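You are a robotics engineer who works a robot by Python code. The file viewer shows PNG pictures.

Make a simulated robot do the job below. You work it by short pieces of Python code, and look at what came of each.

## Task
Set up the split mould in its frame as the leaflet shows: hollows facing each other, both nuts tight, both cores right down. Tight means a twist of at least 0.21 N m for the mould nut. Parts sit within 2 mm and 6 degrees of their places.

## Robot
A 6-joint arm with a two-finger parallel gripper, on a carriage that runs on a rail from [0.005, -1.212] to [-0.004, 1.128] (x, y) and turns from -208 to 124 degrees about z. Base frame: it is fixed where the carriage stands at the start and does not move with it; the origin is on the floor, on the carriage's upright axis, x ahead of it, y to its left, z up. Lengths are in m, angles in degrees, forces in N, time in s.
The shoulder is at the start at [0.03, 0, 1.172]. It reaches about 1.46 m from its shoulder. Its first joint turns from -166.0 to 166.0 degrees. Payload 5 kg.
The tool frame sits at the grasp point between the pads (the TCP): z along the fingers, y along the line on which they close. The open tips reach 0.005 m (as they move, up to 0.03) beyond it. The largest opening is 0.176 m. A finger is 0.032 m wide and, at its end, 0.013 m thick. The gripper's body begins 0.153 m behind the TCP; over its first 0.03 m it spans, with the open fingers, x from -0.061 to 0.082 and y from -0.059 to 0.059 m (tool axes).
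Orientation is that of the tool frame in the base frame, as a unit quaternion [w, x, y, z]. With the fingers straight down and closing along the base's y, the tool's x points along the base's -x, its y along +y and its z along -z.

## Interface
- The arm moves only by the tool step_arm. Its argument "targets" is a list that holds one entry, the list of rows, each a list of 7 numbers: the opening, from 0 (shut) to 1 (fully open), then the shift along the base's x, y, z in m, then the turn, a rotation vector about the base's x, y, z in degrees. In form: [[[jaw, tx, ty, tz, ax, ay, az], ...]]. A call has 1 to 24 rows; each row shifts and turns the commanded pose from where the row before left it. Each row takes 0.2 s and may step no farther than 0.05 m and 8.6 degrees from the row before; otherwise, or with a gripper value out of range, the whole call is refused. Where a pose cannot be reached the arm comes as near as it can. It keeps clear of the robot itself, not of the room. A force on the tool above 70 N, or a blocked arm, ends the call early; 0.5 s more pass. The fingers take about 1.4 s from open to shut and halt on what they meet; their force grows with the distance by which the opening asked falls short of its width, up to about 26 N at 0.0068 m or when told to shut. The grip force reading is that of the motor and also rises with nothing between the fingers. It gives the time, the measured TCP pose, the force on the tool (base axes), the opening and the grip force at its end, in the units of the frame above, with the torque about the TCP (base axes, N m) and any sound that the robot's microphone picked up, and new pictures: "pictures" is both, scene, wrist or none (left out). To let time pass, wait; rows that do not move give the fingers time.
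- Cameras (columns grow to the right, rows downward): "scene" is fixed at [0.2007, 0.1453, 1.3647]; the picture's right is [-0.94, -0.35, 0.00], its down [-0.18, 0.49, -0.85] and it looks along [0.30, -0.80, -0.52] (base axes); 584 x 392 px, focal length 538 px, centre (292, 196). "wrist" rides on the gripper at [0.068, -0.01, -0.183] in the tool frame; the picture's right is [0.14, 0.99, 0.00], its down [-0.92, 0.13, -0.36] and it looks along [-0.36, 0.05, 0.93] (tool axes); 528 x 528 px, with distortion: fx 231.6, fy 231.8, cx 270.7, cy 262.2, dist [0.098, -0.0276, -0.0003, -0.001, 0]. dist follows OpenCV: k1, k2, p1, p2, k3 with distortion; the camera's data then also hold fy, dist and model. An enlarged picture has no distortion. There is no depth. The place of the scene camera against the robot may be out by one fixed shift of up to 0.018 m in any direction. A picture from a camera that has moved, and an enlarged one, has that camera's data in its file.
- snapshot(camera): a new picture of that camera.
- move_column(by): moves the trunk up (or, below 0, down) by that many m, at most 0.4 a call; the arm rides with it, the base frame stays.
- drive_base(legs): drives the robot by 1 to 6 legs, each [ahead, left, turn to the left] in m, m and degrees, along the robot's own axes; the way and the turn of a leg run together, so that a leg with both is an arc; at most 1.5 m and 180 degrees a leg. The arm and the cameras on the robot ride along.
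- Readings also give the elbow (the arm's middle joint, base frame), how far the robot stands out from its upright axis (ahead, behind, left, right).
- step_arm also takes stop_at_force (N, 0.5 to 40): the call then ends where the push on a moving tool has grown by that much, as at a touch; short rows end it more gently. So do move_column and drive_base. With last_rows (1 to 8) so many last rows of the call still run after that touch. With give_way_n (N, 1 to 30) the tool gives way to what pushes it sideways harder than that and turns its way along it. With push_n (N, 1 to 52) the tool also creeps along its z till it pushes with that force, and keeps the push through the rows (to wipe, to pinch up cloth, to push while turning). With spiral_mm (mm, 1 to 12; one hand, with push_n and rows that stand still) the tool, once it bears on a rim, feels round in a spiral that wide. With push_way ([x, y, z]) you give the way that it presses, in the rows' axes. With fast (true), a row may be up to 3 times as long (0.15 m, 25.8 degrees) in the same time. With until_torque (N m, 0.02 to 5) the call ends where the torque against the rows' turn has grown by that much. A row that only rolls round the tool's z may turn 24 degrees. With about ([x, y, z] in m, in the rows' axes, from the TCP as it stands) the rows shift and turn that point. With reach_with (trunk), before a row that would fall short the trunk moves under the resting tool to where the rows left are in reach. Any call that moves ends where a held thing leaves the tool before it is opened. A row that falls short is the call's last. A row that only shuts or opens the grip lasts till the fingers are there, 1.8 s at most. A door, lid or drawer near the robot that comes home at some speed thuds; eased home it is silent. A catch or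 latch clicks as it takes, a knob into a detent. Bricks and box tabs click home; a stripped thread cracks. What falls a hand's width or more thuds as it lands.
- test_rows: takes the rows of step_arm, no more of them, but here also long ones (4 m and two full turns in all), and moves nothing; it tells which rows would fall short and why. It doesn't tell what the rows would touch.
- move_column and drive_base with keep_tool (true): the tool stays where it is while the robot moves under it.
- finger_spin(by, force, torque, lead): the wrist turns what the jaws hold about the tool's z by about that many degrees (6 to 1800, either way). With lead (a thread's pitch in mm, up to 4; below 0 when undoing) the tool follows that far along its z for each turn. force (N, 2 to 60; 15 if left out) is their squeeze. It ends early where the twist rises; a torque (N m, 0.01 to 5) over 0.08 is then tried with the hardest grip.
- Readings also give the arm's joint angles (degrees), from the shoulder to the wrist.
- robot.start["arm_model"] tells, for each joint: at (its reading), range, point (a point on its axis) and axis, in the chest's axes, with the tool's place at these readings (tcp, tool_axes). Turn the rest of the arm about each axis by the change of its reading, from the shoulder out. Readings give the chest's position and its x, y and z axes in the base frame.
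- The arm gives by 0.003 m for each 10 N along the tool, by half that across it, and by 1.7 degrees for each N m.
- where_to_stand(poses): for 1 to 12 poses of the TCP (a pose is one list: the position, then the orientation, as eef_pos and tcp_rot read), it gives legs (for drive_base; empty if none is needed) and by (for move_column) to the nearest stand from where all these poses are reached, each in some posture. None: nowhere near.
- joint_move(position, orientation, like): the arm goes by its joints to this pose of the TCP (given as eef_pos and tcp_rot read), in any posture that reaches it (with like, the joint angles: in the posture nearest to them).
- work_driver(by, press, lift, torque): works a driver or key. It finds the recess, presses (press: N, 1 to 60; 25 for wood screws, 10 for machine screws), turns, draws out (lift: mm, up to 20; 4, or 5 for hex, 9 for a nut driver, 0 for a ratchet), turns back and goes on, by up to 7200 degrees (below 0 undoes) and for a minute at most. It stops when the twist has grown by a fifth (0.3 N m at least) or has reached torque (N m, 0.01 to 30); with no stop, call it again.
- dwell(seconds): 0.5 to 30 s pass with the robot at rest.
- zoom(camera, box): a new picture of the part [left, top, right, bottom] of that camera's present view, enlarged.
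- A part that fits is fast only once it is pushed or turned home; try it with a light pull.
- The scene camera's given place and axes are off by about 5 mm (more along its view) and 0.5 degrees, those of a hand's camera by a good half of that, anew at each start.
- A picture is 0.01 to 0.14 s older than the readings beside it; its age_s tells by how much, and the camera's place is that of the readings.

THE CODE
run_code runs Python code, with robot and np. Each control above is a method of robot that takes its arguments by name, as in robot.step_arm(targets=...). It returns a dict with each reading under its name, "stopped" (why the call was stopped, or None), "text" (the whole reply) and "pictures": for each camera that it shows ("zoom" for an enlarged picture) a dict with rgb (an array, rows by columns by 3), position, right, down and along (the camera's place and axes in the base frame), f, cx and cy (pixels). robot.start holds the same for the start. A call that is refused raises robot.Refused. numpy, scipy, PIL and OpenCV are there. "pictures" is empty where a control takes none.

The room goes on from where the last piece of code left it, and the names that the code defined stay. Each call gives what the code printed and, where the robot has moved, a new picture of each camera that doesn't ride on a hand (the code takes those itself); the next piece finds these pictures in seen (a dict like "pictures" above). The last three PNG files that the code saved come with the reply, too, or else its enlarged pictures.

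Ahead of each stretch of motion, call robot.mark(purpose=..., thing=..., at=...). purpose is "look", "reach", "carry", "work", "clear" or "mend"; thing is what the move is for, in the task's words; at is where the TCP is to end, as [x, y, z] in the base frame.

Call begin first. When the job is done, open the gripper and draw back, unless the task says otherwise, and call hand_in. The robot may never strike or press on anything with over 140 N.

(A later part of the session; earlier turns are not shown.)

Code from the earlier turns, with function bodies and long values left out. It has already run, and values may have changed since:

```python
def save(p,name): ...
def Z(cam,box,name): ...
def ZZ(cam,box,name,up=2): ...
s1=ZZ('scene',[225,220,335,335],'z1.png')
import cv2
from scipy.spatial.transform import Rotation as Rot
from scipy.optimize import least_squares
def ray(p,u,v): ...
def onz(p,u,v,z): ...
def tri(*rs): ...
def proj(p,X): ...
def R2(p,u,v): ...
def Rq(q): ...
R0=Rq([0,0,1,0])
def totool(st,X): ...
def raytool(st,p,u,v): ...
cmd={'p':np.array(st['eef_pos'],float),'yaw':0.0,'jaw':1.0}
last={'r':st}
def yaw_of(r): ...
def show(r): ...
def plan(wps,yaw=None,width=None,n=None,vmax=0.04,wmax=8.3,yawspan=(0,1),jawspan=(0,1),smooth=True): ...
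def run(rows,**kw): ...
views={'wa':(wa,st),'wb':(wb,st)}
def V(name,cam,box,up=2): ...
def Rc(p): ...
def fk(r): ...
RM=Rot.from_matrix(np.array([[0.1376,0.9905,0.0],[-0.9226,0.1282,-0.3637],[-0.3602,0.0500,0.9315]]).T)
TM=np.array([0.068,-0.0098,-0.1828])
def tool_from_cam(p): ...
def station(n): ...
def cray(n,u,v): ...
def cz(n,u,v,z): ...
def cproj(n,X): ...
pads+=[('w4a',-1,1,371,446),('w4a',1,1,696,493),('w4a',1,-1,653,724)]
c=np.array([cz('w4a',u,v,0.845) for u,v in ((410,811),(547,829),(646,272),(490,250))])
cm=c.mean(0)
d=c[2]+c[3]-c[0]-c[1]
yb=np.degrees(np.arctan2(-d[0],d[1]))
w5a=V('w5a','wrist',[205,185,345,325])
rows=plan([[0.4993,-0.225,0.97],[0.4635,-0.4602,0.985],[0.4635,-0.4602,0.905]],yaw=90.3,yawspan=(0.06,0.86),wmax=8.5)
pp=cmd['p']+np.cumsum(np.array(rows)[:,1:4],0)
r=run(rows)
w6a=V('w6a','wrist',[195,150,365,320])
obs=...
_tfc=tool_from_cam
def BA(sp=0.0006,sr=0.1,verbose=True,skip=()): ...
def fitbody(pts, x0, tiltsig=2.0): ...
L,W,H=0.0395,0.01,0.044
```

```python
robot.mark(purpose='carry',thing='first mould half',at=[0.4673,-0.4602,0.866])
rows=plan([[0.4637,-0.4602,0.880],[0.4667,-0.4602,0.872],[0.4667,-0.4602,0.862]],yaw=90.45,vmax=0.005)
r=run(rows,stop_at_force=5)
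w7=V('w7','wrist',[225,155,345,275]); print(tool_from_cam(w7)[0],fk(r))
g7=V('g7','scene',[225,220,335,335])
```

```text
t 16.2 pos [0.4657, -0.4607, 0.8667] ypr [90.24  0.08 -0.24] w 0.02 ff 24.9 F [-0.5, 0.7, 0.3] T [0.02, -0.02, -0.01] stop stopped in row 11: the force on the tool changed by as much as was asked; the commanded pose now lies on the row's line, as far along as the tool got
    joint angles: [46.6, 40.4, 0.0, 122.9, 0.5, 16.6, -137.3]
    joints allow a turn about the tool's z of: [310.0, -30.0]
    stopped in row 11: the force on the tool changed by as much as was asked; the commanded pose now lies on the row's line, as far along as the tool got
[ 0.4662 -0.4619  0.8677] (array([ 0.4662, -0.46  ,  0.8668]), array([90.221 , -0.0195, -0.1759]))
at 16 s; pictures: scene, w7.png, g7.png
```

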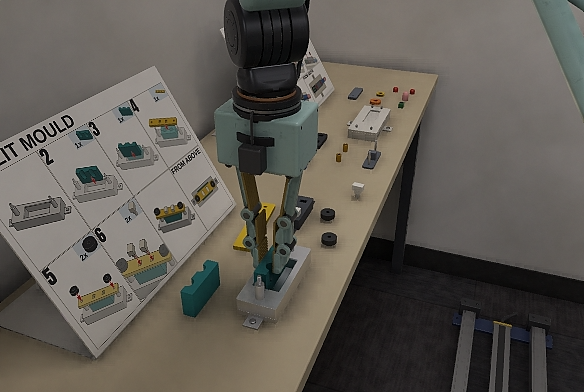

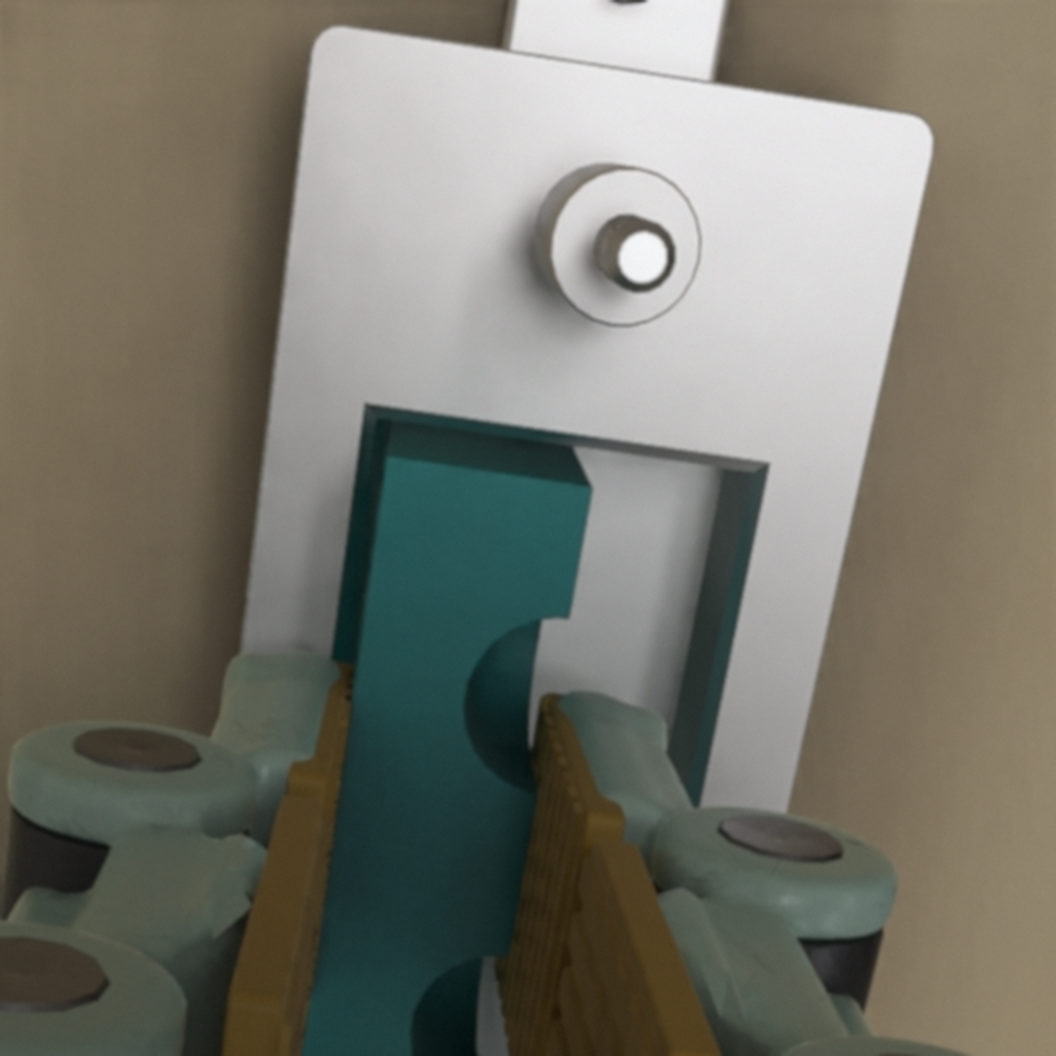

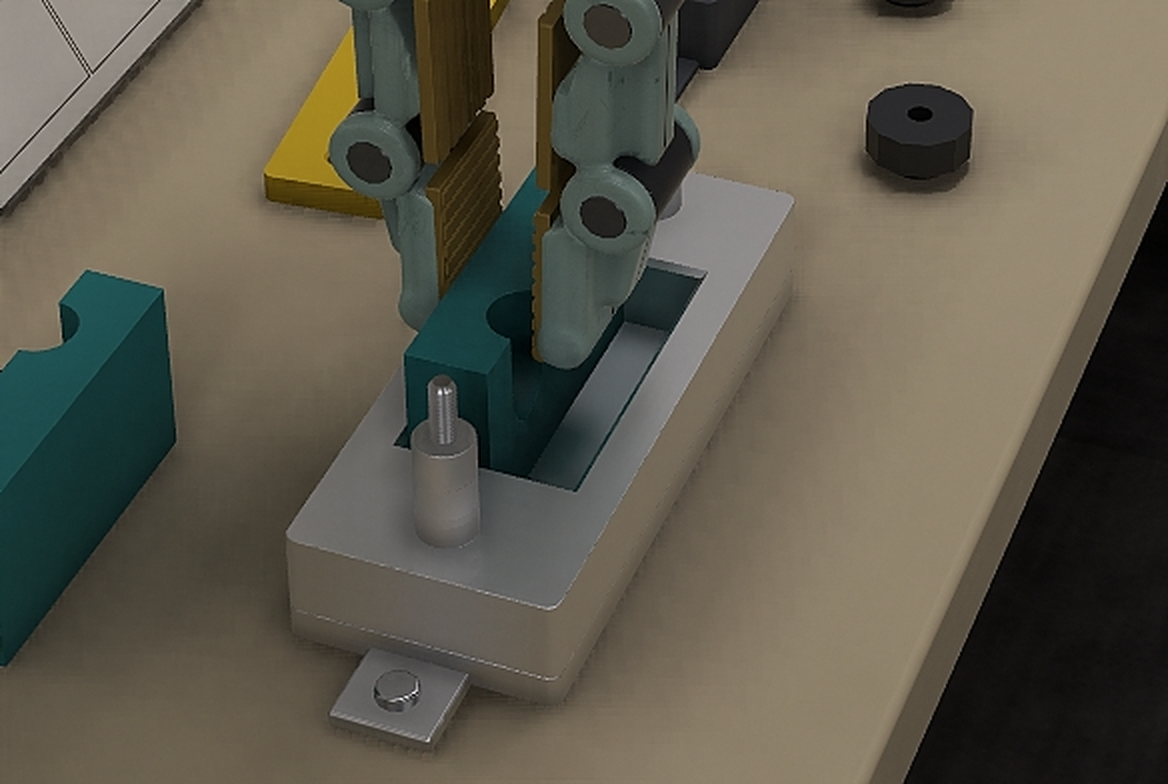

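```python
import re
print(len(rows))
cmd['p']=np.array([0.4667,-0.4602,0.8668]); cmd['yaw']=90.43
def meas(r): return (np.array(r['eef_pos'])+fk(r)[0])/2
def run(rows,**kw):
    for i in range(0,len(rows),24):
        ch=rows[i:i+24]; A=np.array(ch,float)
        r=robot.step_arm(targets=[ch],**kw); last['r']=r
        m=re.search(r'in row (\d+)',r['stopped'] or '')
        if m:
            k=int(m.group(1))-1; p0=cmd['p']+A[:k,1:4].sum(0); d=A[k,1:4]
            s=(meas(r)-p0)@d/max(d@d,1e-12)
            cmd['p']=p0+s*d; cmd['yaw']+=A[:k,6].sum()+np.clip(s,0,1)*A[k,6]; cmd['jaw']=A[k,0]
        else:
            cmd['p']=cmd['p']+A[:,1:4].sum(0); cmd['yaw']+=A[:,6].sum(); cmd['jaw']=A[-1,0]
            if 'push_n' in kw: cmd['p'][2]=meas(r)[2]
        if r['stopped']: break
    show(r); print('    cmd',cmd['p'],round(cmd['yaw'],2),'fk',fk(r)[0]); return r
robot.mark(purpose='carry',thing='first mould half',at=[0.4675,-0.4602,0.8668])
r=run([[0,0.0007,0,0,0,0,0]]*4,stop_at_force=4)
w8=V('w8','wrist',[225,155,345,275]); print(tool_from_cam(w8)[0])
g8=V('g8','scene',[225,220,335,335])
```

```text
11
t 17.7 pos [0.4682, -0.4596, 0.8668] ypr [90.32 -0.16  0.16] w 0.02 ff 26.0 F [0.1, 0.3, -1.5] T [-0.01, 0.03, 0.0] stop stopped in row 4: the force on the tool changed by as much as was asked; the commanded pose now lies on the row's line, as far along as the tool got
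    joint angles: [46.5, 40.5, 0.0, 122.5, 0.0, 17.2, -136.8]
    joints allow a turn about the tool's z of: [310.0, -30.0]
    stopped in row 4: the force on the tool changed by as much as was asked; the commanded pose now lies on the row's line, as far along as the tool got
    cmd [ 0.4677 -0.4602  0.8668] 90.43 fk [ 0.4673 -0.4608  0.8669]
[ 0.4668 -0.461   0.8672]
at 18 s; pictures: scene, w8.png, g8.png
```

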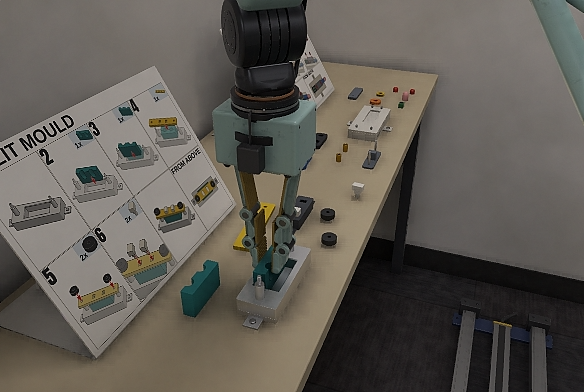

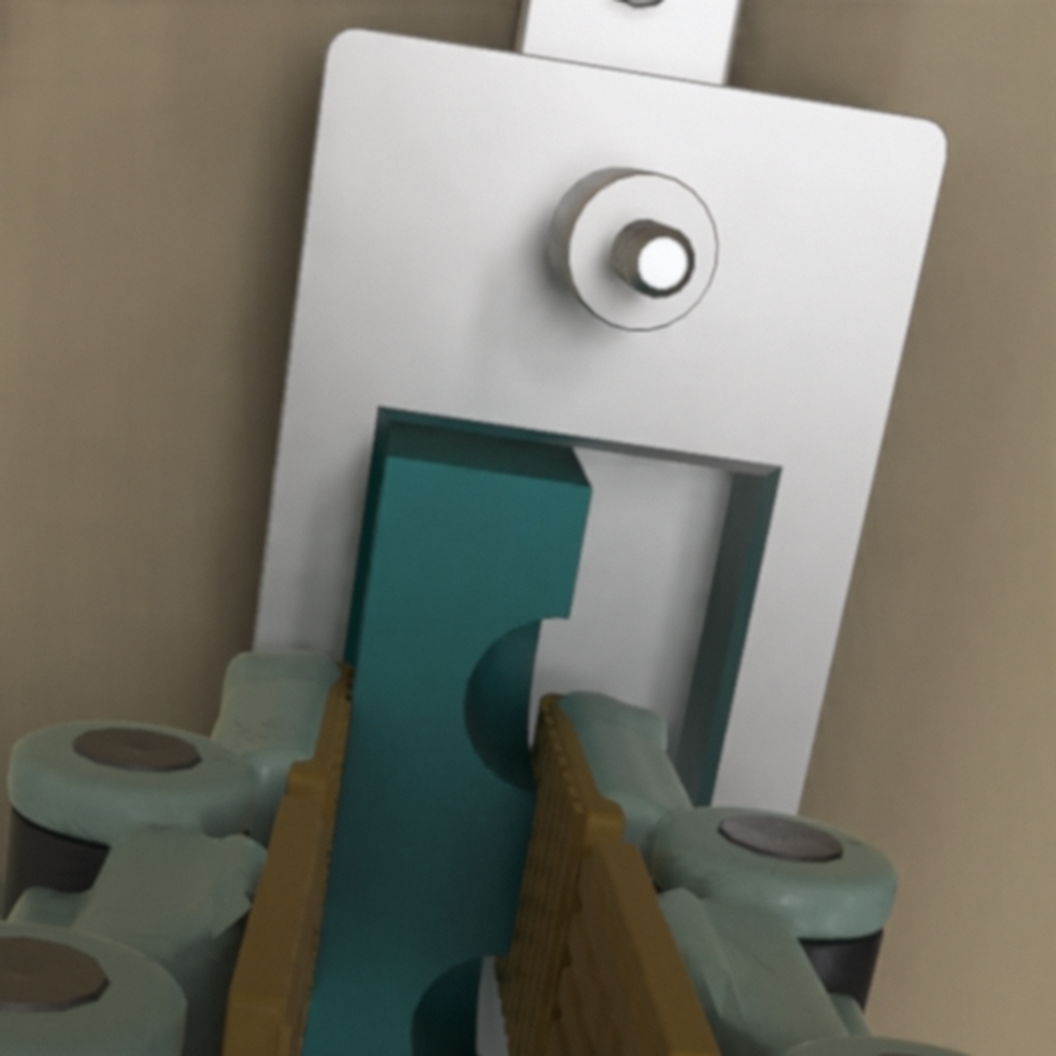

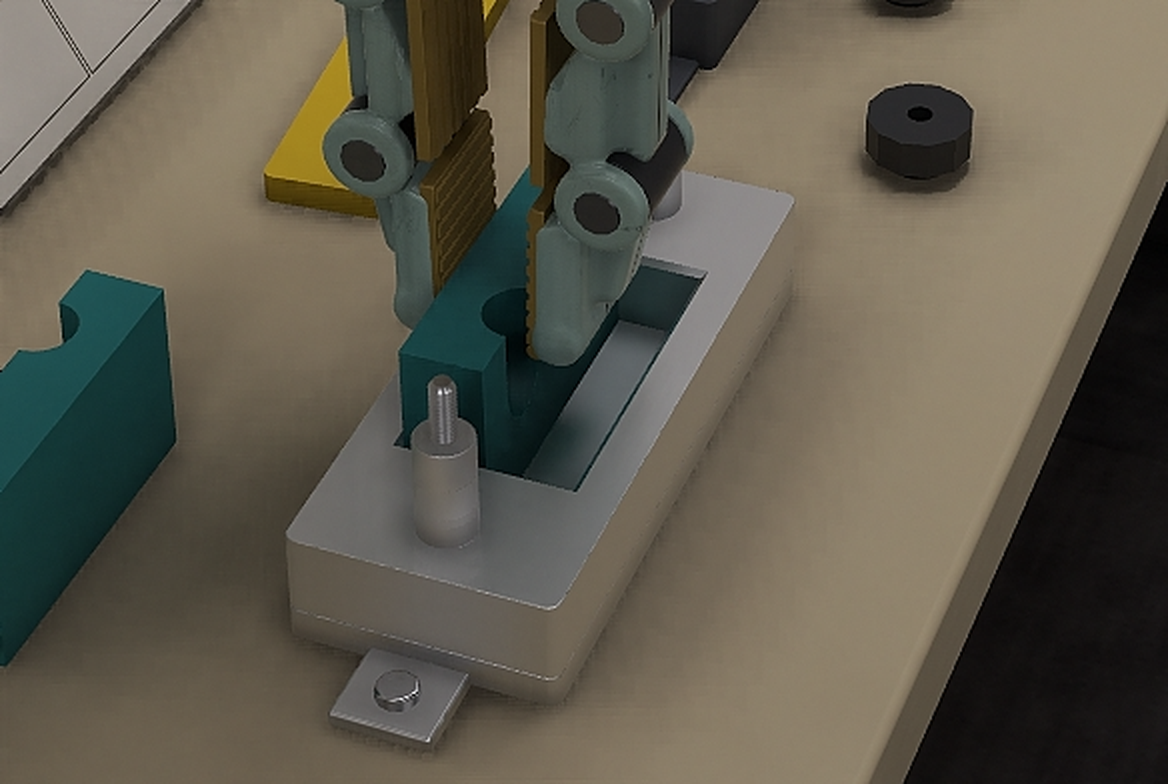

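```python
obs+=[('stud far tip','w7',644,257),('pocket +x-y','w7',366,404),('pocket -x-y','w7',770,463),('post far top','w7',625,246),
('stud far tip','w8',663,262),('pocket +x-y','w8',378,406),('pocket -x-y','w8',782,466),('post far top','w8',642,251)]
robot.mark(purpose='clear',thing='first mould half',at=[0.4677,-0.4602,0.91])
rows=[[0.030/0.176,0,0,0,0,0,0]]
cmd['jaw']=0.030/0.176
rr=plan([[0.4677,-0.4602,0.935],[0.539,-0.3913,0.94],[0.539,-0.3913,0.895]],yaw=0.1,width=0.10,yawspan=(0.24,1),jawspan=(0.24,0.9),wmax=8.5)
pp=cmd['p']+np.cumsum(np.array(rr)[:,1:4],0); print(np.c_[pp,cmd['yaw']+np.cumsum(np.array(rr)[:,6])])
```

```text
[[ 0.4677 -0.4602  0.8747 90.43  ]
 [ 0.4677 -0.4602  0.8851 90.43  ]
 [ 0.4679 -0.4601  0.8975 90.43  ]
 [ 0.4693 -0.4587  0.9113 84.9966]
 [ 0.4743 -0.4538  0.9247 76.507 ]
 [ 0.4842 -0.4443  0.9328 68.0173]
 [ 0.4956 -0.4332  0.9365 59.5276]
 [ 0.5074 -0.4218  0.9378 51.038 ]
 [ 0.5189 -0.4107  0.9372 42.5483]
 [ 0.5296 -0.4004  0.934  34.0586]
 [ 0.537  -0.3932  0.9252 25.569 ]
 [ 0.539  -0.3913  0.9133 17.0793]
 [ 0.539  -0.3913  0.9029  8.5897]
 [ 0.539  -0.3913  0.895   0.1   ]]
at 18 s; pictures: none, as the robot has not moved
```

```python
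robot.mark(purpose='clear',thing='first mould half',at=[0.4679,-0.4601,0.8975])
r=run(rows+rr[:3])
g9=V('g9','scene',[225,220,335,335])
robot.mark(purpose='reach',thing='second mould half',at=[0.539,-0.3913,0.856])
r=run(rr[3:])
w9a=V('w9a','wrist',[205,185,345,325]); print(tool_from_cam(w9a)[0])
w9b=V('w9b','wrist',[110,90,300,240])
g9=V('g9','scene',[225,220,335,335])
```

```text
t 19.4 pos [0.4671, -0.4609, 0.8975] ypr [90.32 -0.16  0.16] w 0.0299 ff 0.1 F [0.6, -0.9, -0.4] T [0.06, 0.0, 0.0] stop None
    joint angles: [46.5, 37.9, 0.0, 122.3, 0.0, 20.0, -136.8]
    joints allow a turn about the tool's z of: [310.0, -30.0]
    cmd [ 0.4679 -0.4601  0.8975] 90.43 fk [ 0.4671 -0.4606  0.8965]
t 22.0 pos [0.5386, -0.3913, 0.8943] ypr [0.12 0.46 0.23] w 0.0999 ff 0.1 F [0.0, 0.1, 0.0] T [0.07, -0.02, -0.02] stop None
    joint angles: [37.6, 38.4, 0.0, 121.3, -0.3, 20.7, -37.4]
    joints allow a turn about the tool's z of: [210.0, -130.0]
    cmd [ 0.539  -0.3913  0.895 ] 0.1 fk [ 0.538  -0.392   0.8945]
[ 0.539  -0.3914  0.8964]
at 22 s; pictures: scene, w9a.png, w9b.png, g9.png
```

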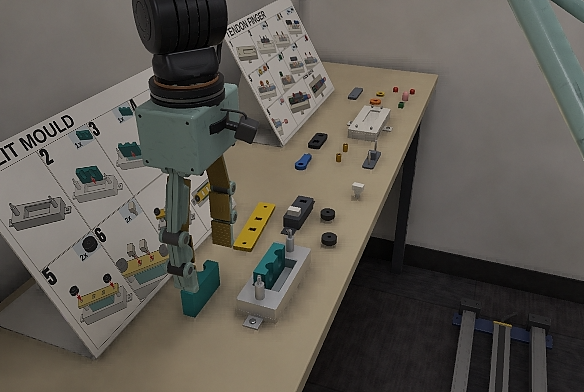

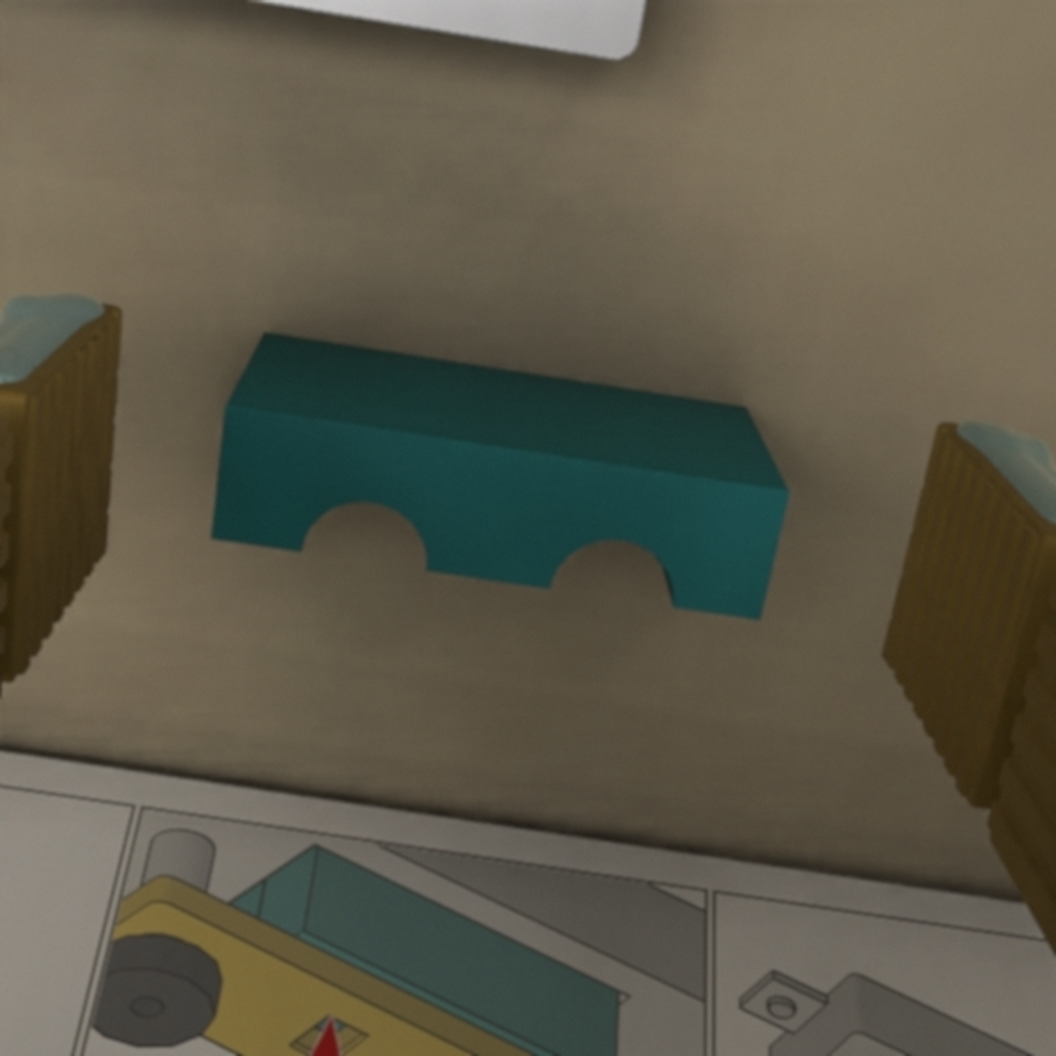

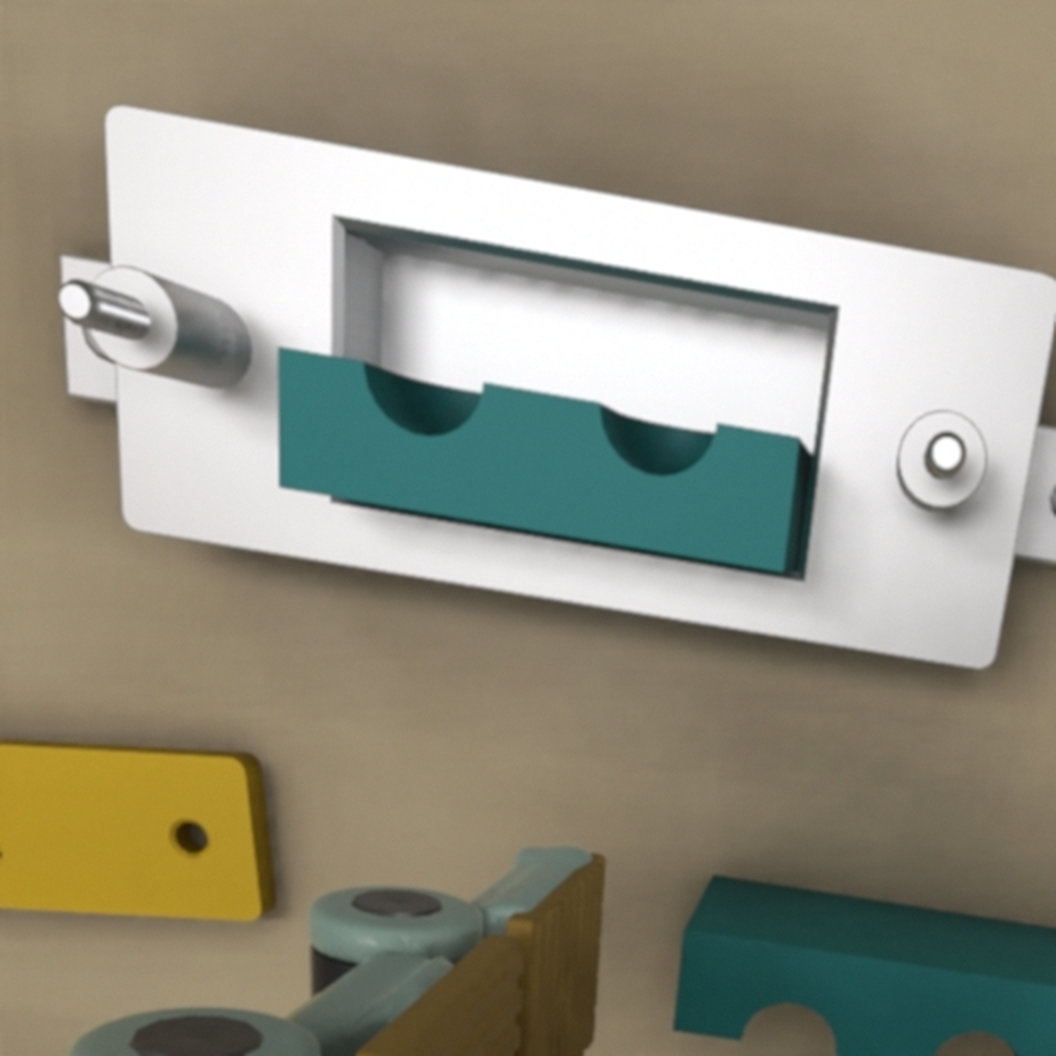

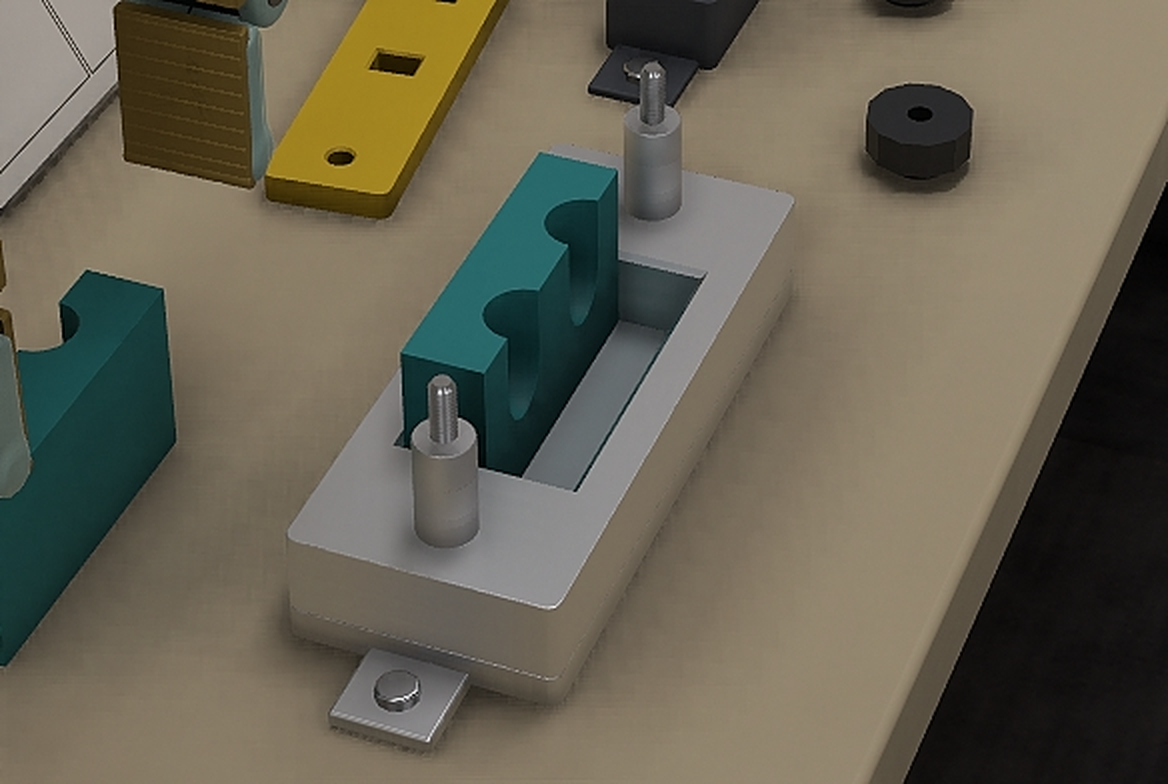

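```python
obs=[o for o in obs if not(o[0].startswith('stud') and o[1] in('s1','wa')) and not (o[0]=='core1 -x-y' and o[1]=='wb')]
obs+=[('stud near(+y) tip','s1',441,382),('stud far tip','s1',653,67),
('A bot -x-y','w9a',265,333),('A bot -x+y','w9a',746,407),('A top -x+y','w9a',788,490),('A top +x+y','w9a',761,619),('A top +x-y','w9a',212,538),('A top -x-y','w9a',226,405),
('stud far tip','w9b',75,301),('stud near(+y) tip','w9b',946,453),('post near top','w9b',943,458),('pocket -x-y','w9b',333,215),('pocket -x+y','w9b',839,306),('pocket +x+y','w9b',805,581),('pocket +x-y','w9b',331,502),('bar hole +y','w9b',189,836),
('H1 -x-y','w9b',279,348),('H1 -x+y','w9b',799,437),('H1 +x-y','w9b',279,487),('H1 +x+y','w9b',784,572),('H1 -x-y','g9',617,169),('H1 -x+y','g9',483,374),('H1 +x-y','g9',541,152),('H1 +x+y','g9',401,353)]
pads+=[('w9a',-1,1,122,308),('w9a',-1,-1,106,552),('w9a',1,1,938,423),('w9a',1,-1,882,656),('g9',-1,1,251,187),('g9',-1,-1,124,161)]
B=BA()
c=np.array([B['X'][k] for k in ('A top -x-y','A top +x-y','A top +x+y','A top -x+y')]);cm=c.mean(0)
d=c[2]+c[3]-c[0]-c[1];ya=np.degrees(np.arctan2(-d[0],d[1]));print(cm,ya,np.linalg.norm(d)/2)
assert np.linalg.norm(cm[:2]-[0.551,-0.3913])<0.002
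rows=plan([[cm[0]-0.0115,cm[1],0.856]],yaw=ya,width=0.088,vmax=0.015)+[[0.075/0.176,0,0,0,0,0,0]]
r=run(rows)
w10=V('w10','wrist',[205,185,345,325]); print(tool_from_cam(w10)[0])
g10=V('g10','scene',[150,230,260,340])
```

```text
cost 90.6 rms 0.56 mount [ 0.53 -2.1  -0.07] [ 0.15 -0.11 -0.28] scene [-3.1   2.72 -4.83] [-0.39 -0.09  0.6 ]
0.0 [ 0.157  -0.5641  1.0771] [-0.03  0.17  0.04] [ 0.09  0.01 -0.04] w 0.176 tip 0.0047
2.1 [ 0.3656 -0.4132  1.0242] [-0.18 -0.19 -0.86] [-0.08  0.19  0.03] w 0.135 tip 0.0193
3.8 [ 0.4767 -0.3187  0.9248] [ 0.18  0.31 -0.42] [ 0.01  0.01 -0.08] w 0.0547 tip 0.0299
5.2 [ 0.4799 -0.3175  0.858 ] [ 0.01 -0.33  0.32] [-0.02 -0.03  0.02] w 0.0322 tip 0.0297
7.1 [ 0.4984 -0.2189  0.8908] [ 0.1   0.03 -0.19] [ 0.01 -0.01 -0.02] w 0.0402 tip 0.0297
8.5 [ 0.4991 -0.2192  0.8582] [ 0. -0.  0.] [ 0. -0. -0.] w 0.02 tip 0.0293
13.5 [ 0.463  -0.4604  0.904 ] [-0.32  0.07  0.72] [ 0.03 -0.01 -0.03] w 0.02 tip 0.0293
16.2 [ 0.4661 -0.4607  0.867 ] [ 0.09  0.19 -0.05] [-0.01 -0.01 -0.01] w 0.02 tip 0.0293
17.7 [ 0.4676 -0.4608  0.8669] [ 0.17 -0.34 -0.11] [-0.01  0.01  0.01] w 0.02 tip 0.0293
22.0 [ 0.5385 -0.3915  0.8956] [-0.05  0.06  0.52] [ 0.04 -0.03  0.72] w 0.0999 tip 0.0261
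A bot -x+y [ 0.5414 -0.3516  0.7985]
A bot -x-y [ 0.5412 -0.431   0.7989]
A top +x+y [ 0.5607 -0.3514  0.8431]
A top +x-y [ 0.5609 -0.431   0.8434]
A top -x+y [ 0.5411 -0.3518  0.8427]
A top -x-y [ 0.541  -0.4312  0.8433]
B bot -x+y [ 0.4537 -0.2857  0.7987]
B top +x+y [ 0.4711 -0.2768  0.843 ]
B top +x-y [ 0.5076 -0.3478  0.843 ]
B top -x+y [ 0.4534 -0.286   0.8428]
B top -x-y [ 0.4899 -0.3569  0.8429]
B2 bot -x+y [ 0.474  -0.1876  0.7964]
B2 bot -x-y [ 0.5076 -0.2597  0.7979]
B2 n1 [ 0.5202 -0.2399  0.843 ]
B2 n2 [ 0.5127 -0.2235  0.8426]
B2 top +x+y [ 0.4919 -0.179   0.842 ]
B2 top +x-y [ 0.5259 -0.2515  0.8427]
B2 top -x-y [ 0.5077 -0.2599  0.8431]
H1 +x+y [ 0.4771 -0.4207  0.8511]
H1 +x-y [ 0.4772 -0.5005  0.8513]
H1 -x+y [ 0.4574 -0.4209  0.8509]
H1 -x-y [ 0.4576 -0.5002  0.8517]
bar hole +y [ 0.5484 -0.5378  0.8062]
bar hole -y [ 0.5617 -0.6611  0.8063]
core1 +x+y [ 0.5034 -0.6283  0.8318]
core1 +x-y [ 0.5033 -0.6416  0.8324]
core1 -x+y [ 0.4813 -0.6275  0.8333]
core1 -x-y [ 0.4816 -0.641   0.8334]
core2 +x+y [ 0.4184 -0.7637  0.8291]
core2 +x-y [ 0.4169 -0.777   0.8294]
core2 -x+y [ 0.3964 -0.7611  0.8294]
core2 -x-y [ 0.3955 -0.7748  0.8295]
holder screw [ 0.4931 -0.6062  0.8036]
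nut1 hole [ 0.4131 -0.5993  0.8136]
nut2 hole [ 0.4399 -0.675   0.8136]
pocket +x+y [ 0.4787 -0.4186  0.826 ]
pocket +x-y [ 0.479  -0.5019  0.8263]
pocket -x+y [ 0.4351 -0.4188  0.8263]
pocket -x-y [ 0.4353 -0.5021  0.8261]
post far top [ 0.4572 -0.5223  0.8513]
post near top [ 0.4567 -0.3983  0.851 ]
screw near [ 0.4564 -0.3703  0.8049]
stud far tip [ 0.4571 -0.5222  0.8664]
stud near(+y) tip [ 0.4569 -0.3985  0.8654]
tab +x [ 0.4678 -0.3606  0.8023]
tab -x [ 0.4447 -0.361   0.8026]
[ 0.5509 -0.3914  0.8431] -0.009954545337077753 0.07948012234349969
t 23.8 pos [0.5379, -0.393, 0.8553] ypr [0.   0.   0.11] w 0.0801 ff 14.5 F [-0.1, -0.4, 0.0] T [-0.04, -0.02, 0.01] stop None
    joint angles: [37.6, 41.7, 0.0, 121.9, 0.2, 16.6, -38.0]
    joints allow a turn about the tool's z of: [210.0, -130.0]
    cmd [ 0.5394 -0.3914  0.856 ] -0.01 fk [ 0.5376 -0.3903  0.8554]
[ 0.538  -0.3911  0.8562]
at 24 s; pictures: scene, w10.png, g10.png
```

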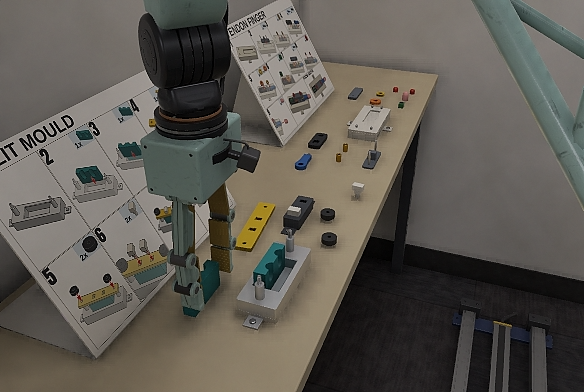

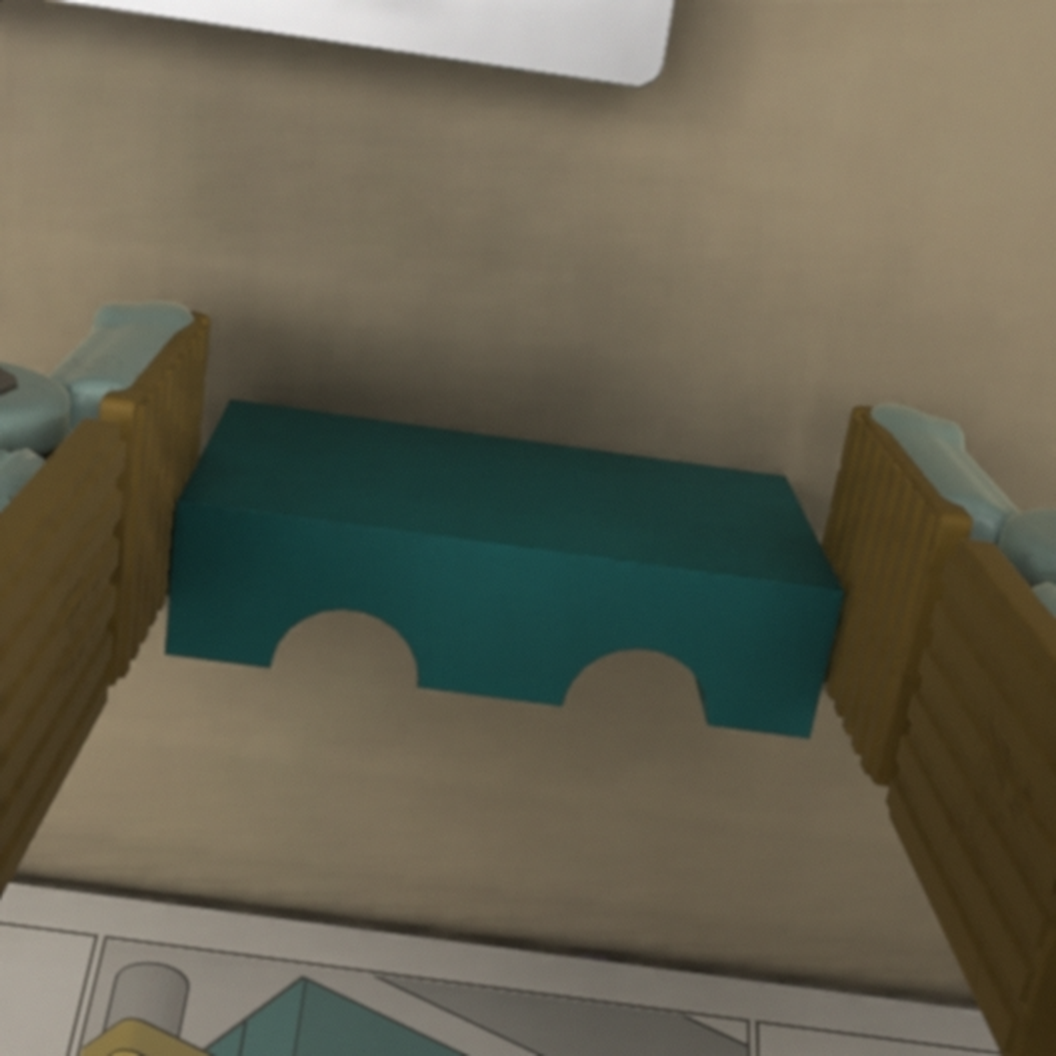

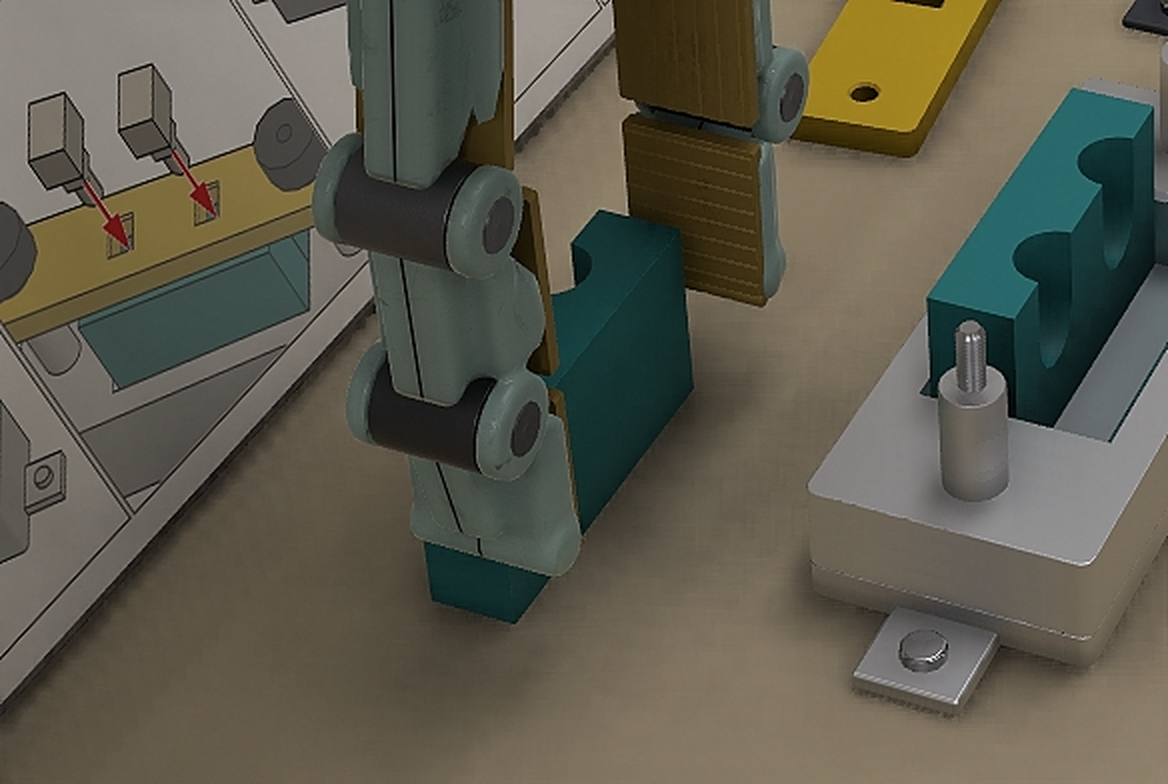

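```python
robot.mark(purpose='carry',thing='second mould half',at=[0.434,-0.4604,0.864])
rows=plan([[0.538,-0.393,0.96],[0.4305,-0.4603,0.97],[0.4312,-0.4603,0.91],[0.4312,-0.4603,0.891]],yaw=0.25,vmax=0.025)
pp=cmd['p']+np.cumsum(np.array(rows)[:,1:4],0); print(pp+[0.013,0,-0.057])
r=run(rows)
w11=V('w11','wrist',[190,175,360,345]); print(tool_from_cam(w11)[0])
g11=V('g11','scene',[225,220,335,335])
```

```text
[[ 0.5523 -0.3915  0.8108]
 [ 0.5521 -0.3918  0.8261]
 [ 0.5517 -0.3922  0.8445]
 [ 0.5496 -0.3936  0.8651]
 [ 0.5422 -0.3984  0.8856]
 [ 0.5265 -0.4083  0.9   ]
 [ 0.5068 -0.4207  0.9067]
 [ 0.4862 -0.4336  0.9087]
 [ 0.4662 -0.4461  0.9072]
 [ 0.4489 -0.457   0.8986]
 [ 0.4439 -0.4603  0.8795]
 [ 0.4441 -0.4603  0.8611]
 [ 0.4442 -0.4603  0.8458]
 [ 0.4442 -0.4603  0.834 ]]
t 27.1 pos [0.4305, -0.4612, 0.8909] ypr [ 0.11 -0.    0.11] w 0.0801 ff 15.0 F [-0.4, 1.4, -0.5] T [0.01, 0.0, 0.0] stop None
    joint angles: [49.0, 37.4, 0.0, 125.6, 0.1, 17.1, -49.2]
    joints allow a turn about the tool's z of: [220.0, -120.0]
    cmd [ 0.4312 -0.4603  0.891 ] 0.25 fk [ 0.4303 -0.4602  0.891 ]
[ 0.4311 -0.461   0.8911]
at 27 s; pictures: scene, w11.png, g11.png
```

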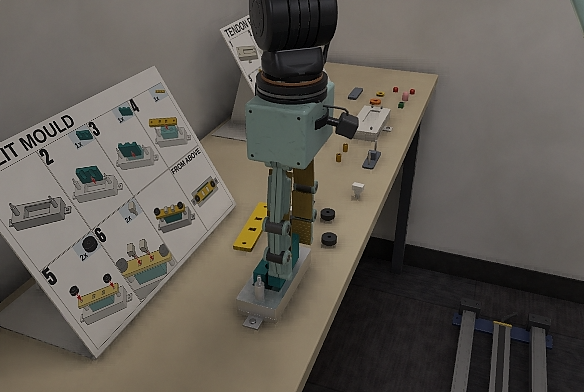

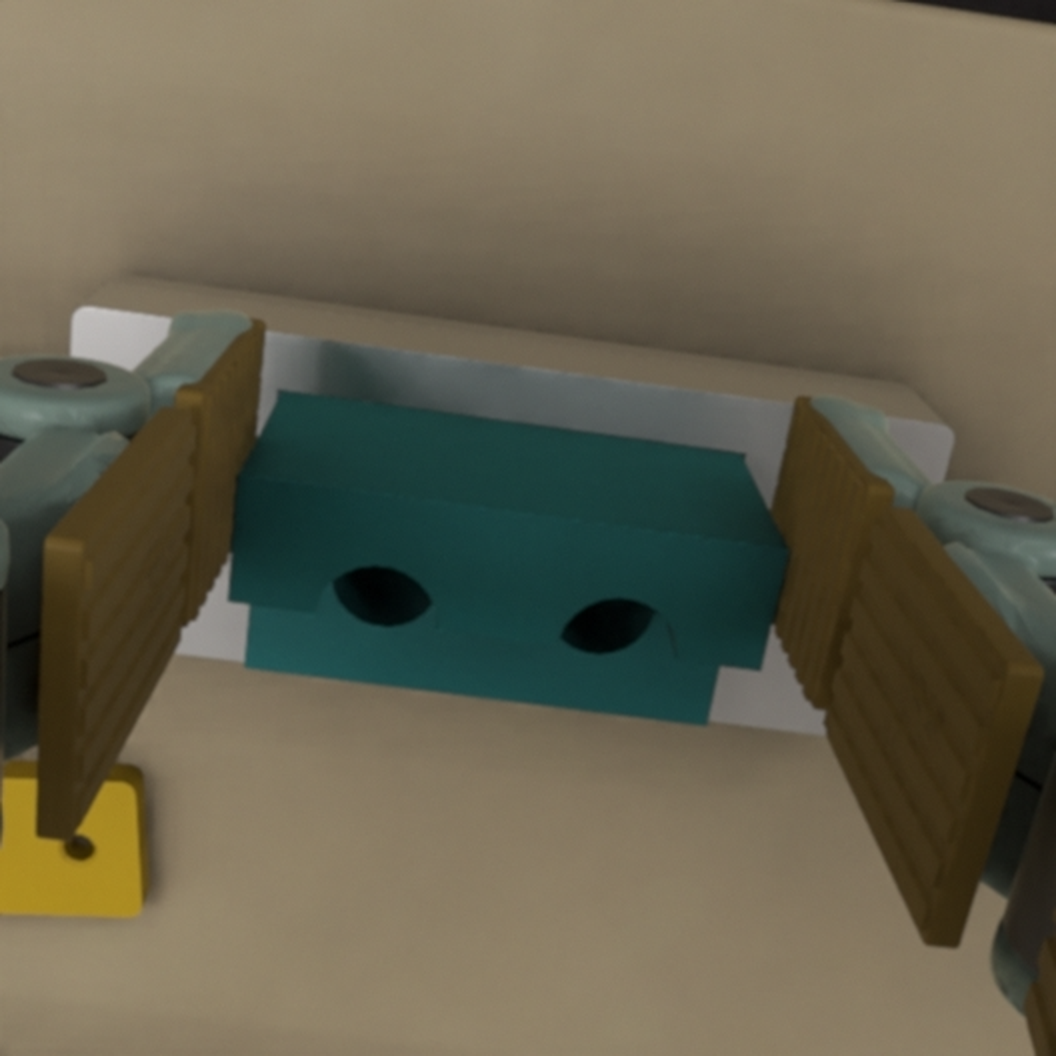

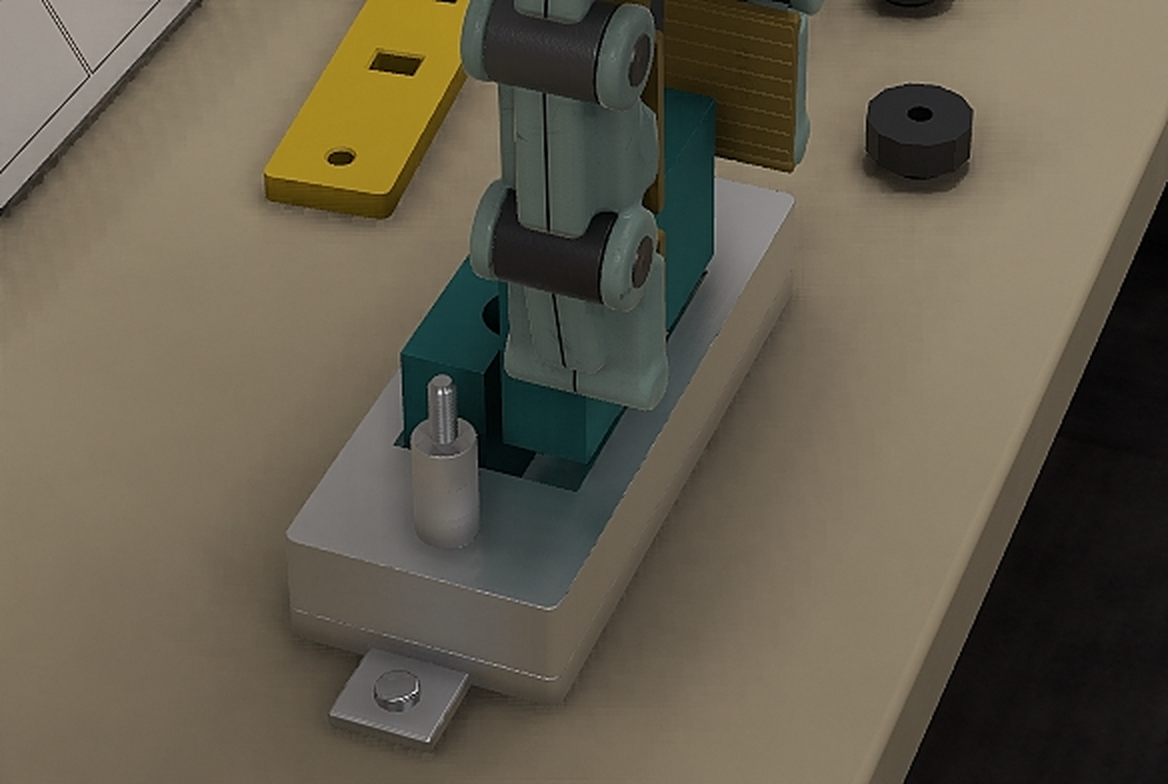

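```python
w11b=V('w11b','wrist',[40,170,220,350])
obs+=[('H1 +x-y','w11',245,667),('H1 +x+y','w11',707,725),('bar hole +y','w11',79,847)]
pads+=[('w11',-1,1,266,322),('w11',1,1,797,397),('g11',-1,1,794,172)]
B=BA(verbose=False)
L,W,H=0.0398,0.0099,0.0444
ha=fitbody([((-W,-L,0),'w11',279,391),((-W,L,0),'w11',744,454),((W,-L,H),'w11',229,600),((W,L,H),'w11',761,670),((-W,L,H),'w11',788,547),((-W,L,0),'g11',586,463),((W,L,0),'g11',503,442),((-W,-L,H),'g11',716,98),((-W,-L,0),'g11',714,257)],[0.444,-0.46,0.834,0])
```

```text
cost 257.0 rms 1.28 mount [ 0.11 -2.2  -4.24] [ 0.12  0.03 -0.26] scene [-0.93  2.48  2.99] [-0.29  0.09  0.53]
23.8 [ 0.5378 -0.3915  0.8557] [0. 0. 0.] [ 0.  0. -0.] w 0.0801 tip 0.0001
27.1 [ 0.4304 -0.4609  0.8928] [-0.23 -0.11  1.74] [ 0.02  0.03 -0.03] w 0.0801 tip 0.0362
  big ('w4a', -1, 1, 371, 446) [ 2.6 -6.3]
  big ('w4a', 1, 1, 696, 493) [-3.  -7.5]
  big ('w4a', 1, -1, 653, 724) [-2.9 -8.6]
  big ('w11', -1, 1, 266, 322) [ 3.5 -6. ]
  big ('w11', 1, 1, 797, 397) [-4.3 -7.1]
  big ('g11', -1, 1, 794, 172) [-0.9 12.7]
fit [ 0.4431 -0.4607  0.8389  0.136   0.1028 -0.1402] res [ 4.7  0.  -2.7  0.4  0.3 -0.2 -1.  -0.6  0.1  0.5  1.5 -0.1  0.7 -0.6
 -0.3  1.2 -0.8 -2.8]
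at 27 s; pictures: w11b.png
```

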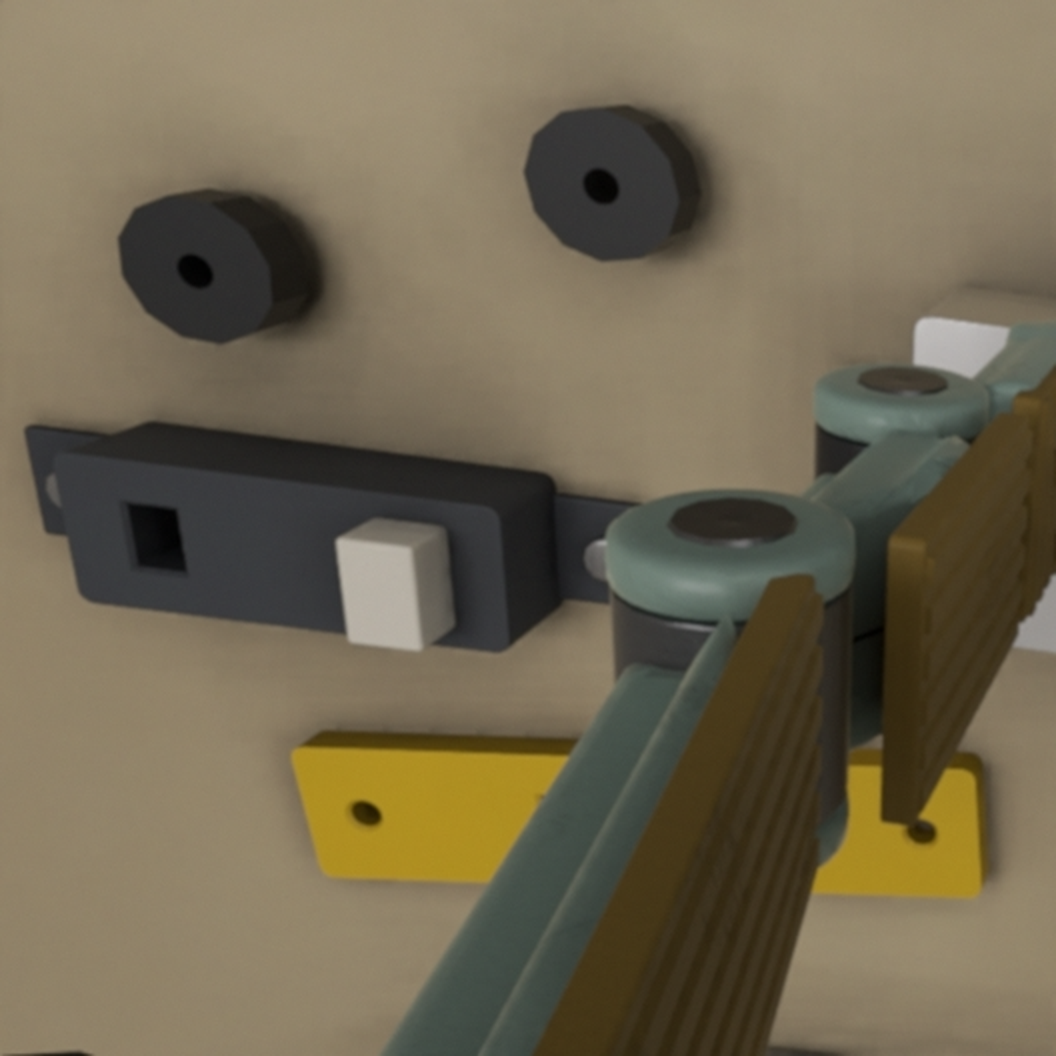

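```python
_ls=least_squares
import scipy.optimize as so
def least_squares(f,x0,**kw):
    if kw.get('max_nfev')==25:
        s=so.least_squares(f,x0,method='lm',x_scale=1e-3,xtol=1e-6,ftol=1e-5)
        kw['max_nfev']=6
        return so.least_squares(f,s.x,**kw)
    return so.least_squares(f,x0,**kw)
obs+=[('nut1 hole','w11b',601,186),('nut2 hole','w11b',195,271),('bar hole -y','w11b',366,813),('core1 +x+y','w11b',422,649),('core1 +x-y','w11b',347,644),('core1 -x-y','w11b',335,540),('core1 -x+y','w11b',413,546)]
import time;t0=time.time()
B=BA(verbose=False);print(time.time()-t0)
print(cproj('w11',[B['X']['pocket -x-y'],B['X']['pocket -x+y']]))
ha=fitbody([((W,-L,H),'w11',229,600),((W,L,H),'w11',761,670),((-W,L,H),'w11',788,547),((-W,L,0),'g11',586,463),((W,L,0),'g11',503,442),((-W,-L,H),'g11',716,98),((-W,-L,0),'g11',714,257)],[0.444,-0.46,0.834,0])
print(np.mean([B['X'][k] for k in B['X'] if k.startswith('H1')],0),np.mean([B['X'][k] for k in B['X'] if k.startswith('pocket')],0))
```

```text
cost 98.9 rms 0.57 mount [ 0.66 -2.12 -0.08] [ 0.15 -0.15 -0.29] scene [-3.3   3.25 -5.43] [-0.46 -0.12  0.6 ]
23.8 [ 0.5378 -0.3915  0.8557] [-0. -0.  0.] [-0. -0.  0.] w 0.0801 tip 0.029
27.1 [ 0.4306 -0.4608  0.8905] [ 0.02  0.04 -0.5 ] [ 0.05  0.02 -0.02] w 0.0801 tip 0.0282
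3.030378818511963
[[277.9694 388.3743]
 [744.998  453.2731]]
fit [ 0.4433 -0.4606  0.8334  0.1613  0.1964 -0.242 ] res [-0.8 -0.4 -0.3 -0.1  0.9  0.7  1.   0.2  0.1 -0.3 -0.4  2.  -0.8 -1.4]
[ 0.4673 -0.4605  0.8516] [ 0.457  -0.4604  0.8265]
at 27 s; pictures: none, as the robot has not moved
```

```python
j=cmd['jaw']
rows=[[j,0.002,0.0001,-0.001,0,0,0.05],[j,0.0017,0,-0.0015,0,0,0],[j,0,0,-0.002,0,0,0],[j,0,0,-0.002,0,0,0],[j,0,0,-0.002,0,0,0]]+[[j,0,0,-0.003,0,0,0]]*8
r=run(rows,stop_at_force=6)
w12=V('w12','wrist',[190,175,360,345]); print(tool_from_cam(w12)[0])
g12=V('g12','scene',[225,220,335,335])
```

```text
t 30.2 pos [0.4343, -0.4612, 0.8636] ypr [0.11 0.11 0.11] w 0.0801 ff 14.8 F [0.1, 0.2, -0.8] T [0.01, 0.02, -0.01] stop stopped in row 13: the force on the tool changed by as much as was asked; the commanded pose now lies on the row's line, as far along as the tool got
    joint angles: [48.7, 40.0, 0.0, 125.5, 0.1, 14.6, -49.0]
    joints allow a turn about the tool's z of: [220.0, -120.0]
    stopped in row 13: the force on the tool changed by as much as was asked; the commanded pose now lies on the row's line, as far along as the tool got
    cmd [ 0.4349 -0.4602  0.8635] 0.3 fk [ 0.4344 -0.4601  0.8634]
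[ 0.4334 -0.4602  0.8643]
at 30 s; pictures: scene, w12.png, g12.png
```

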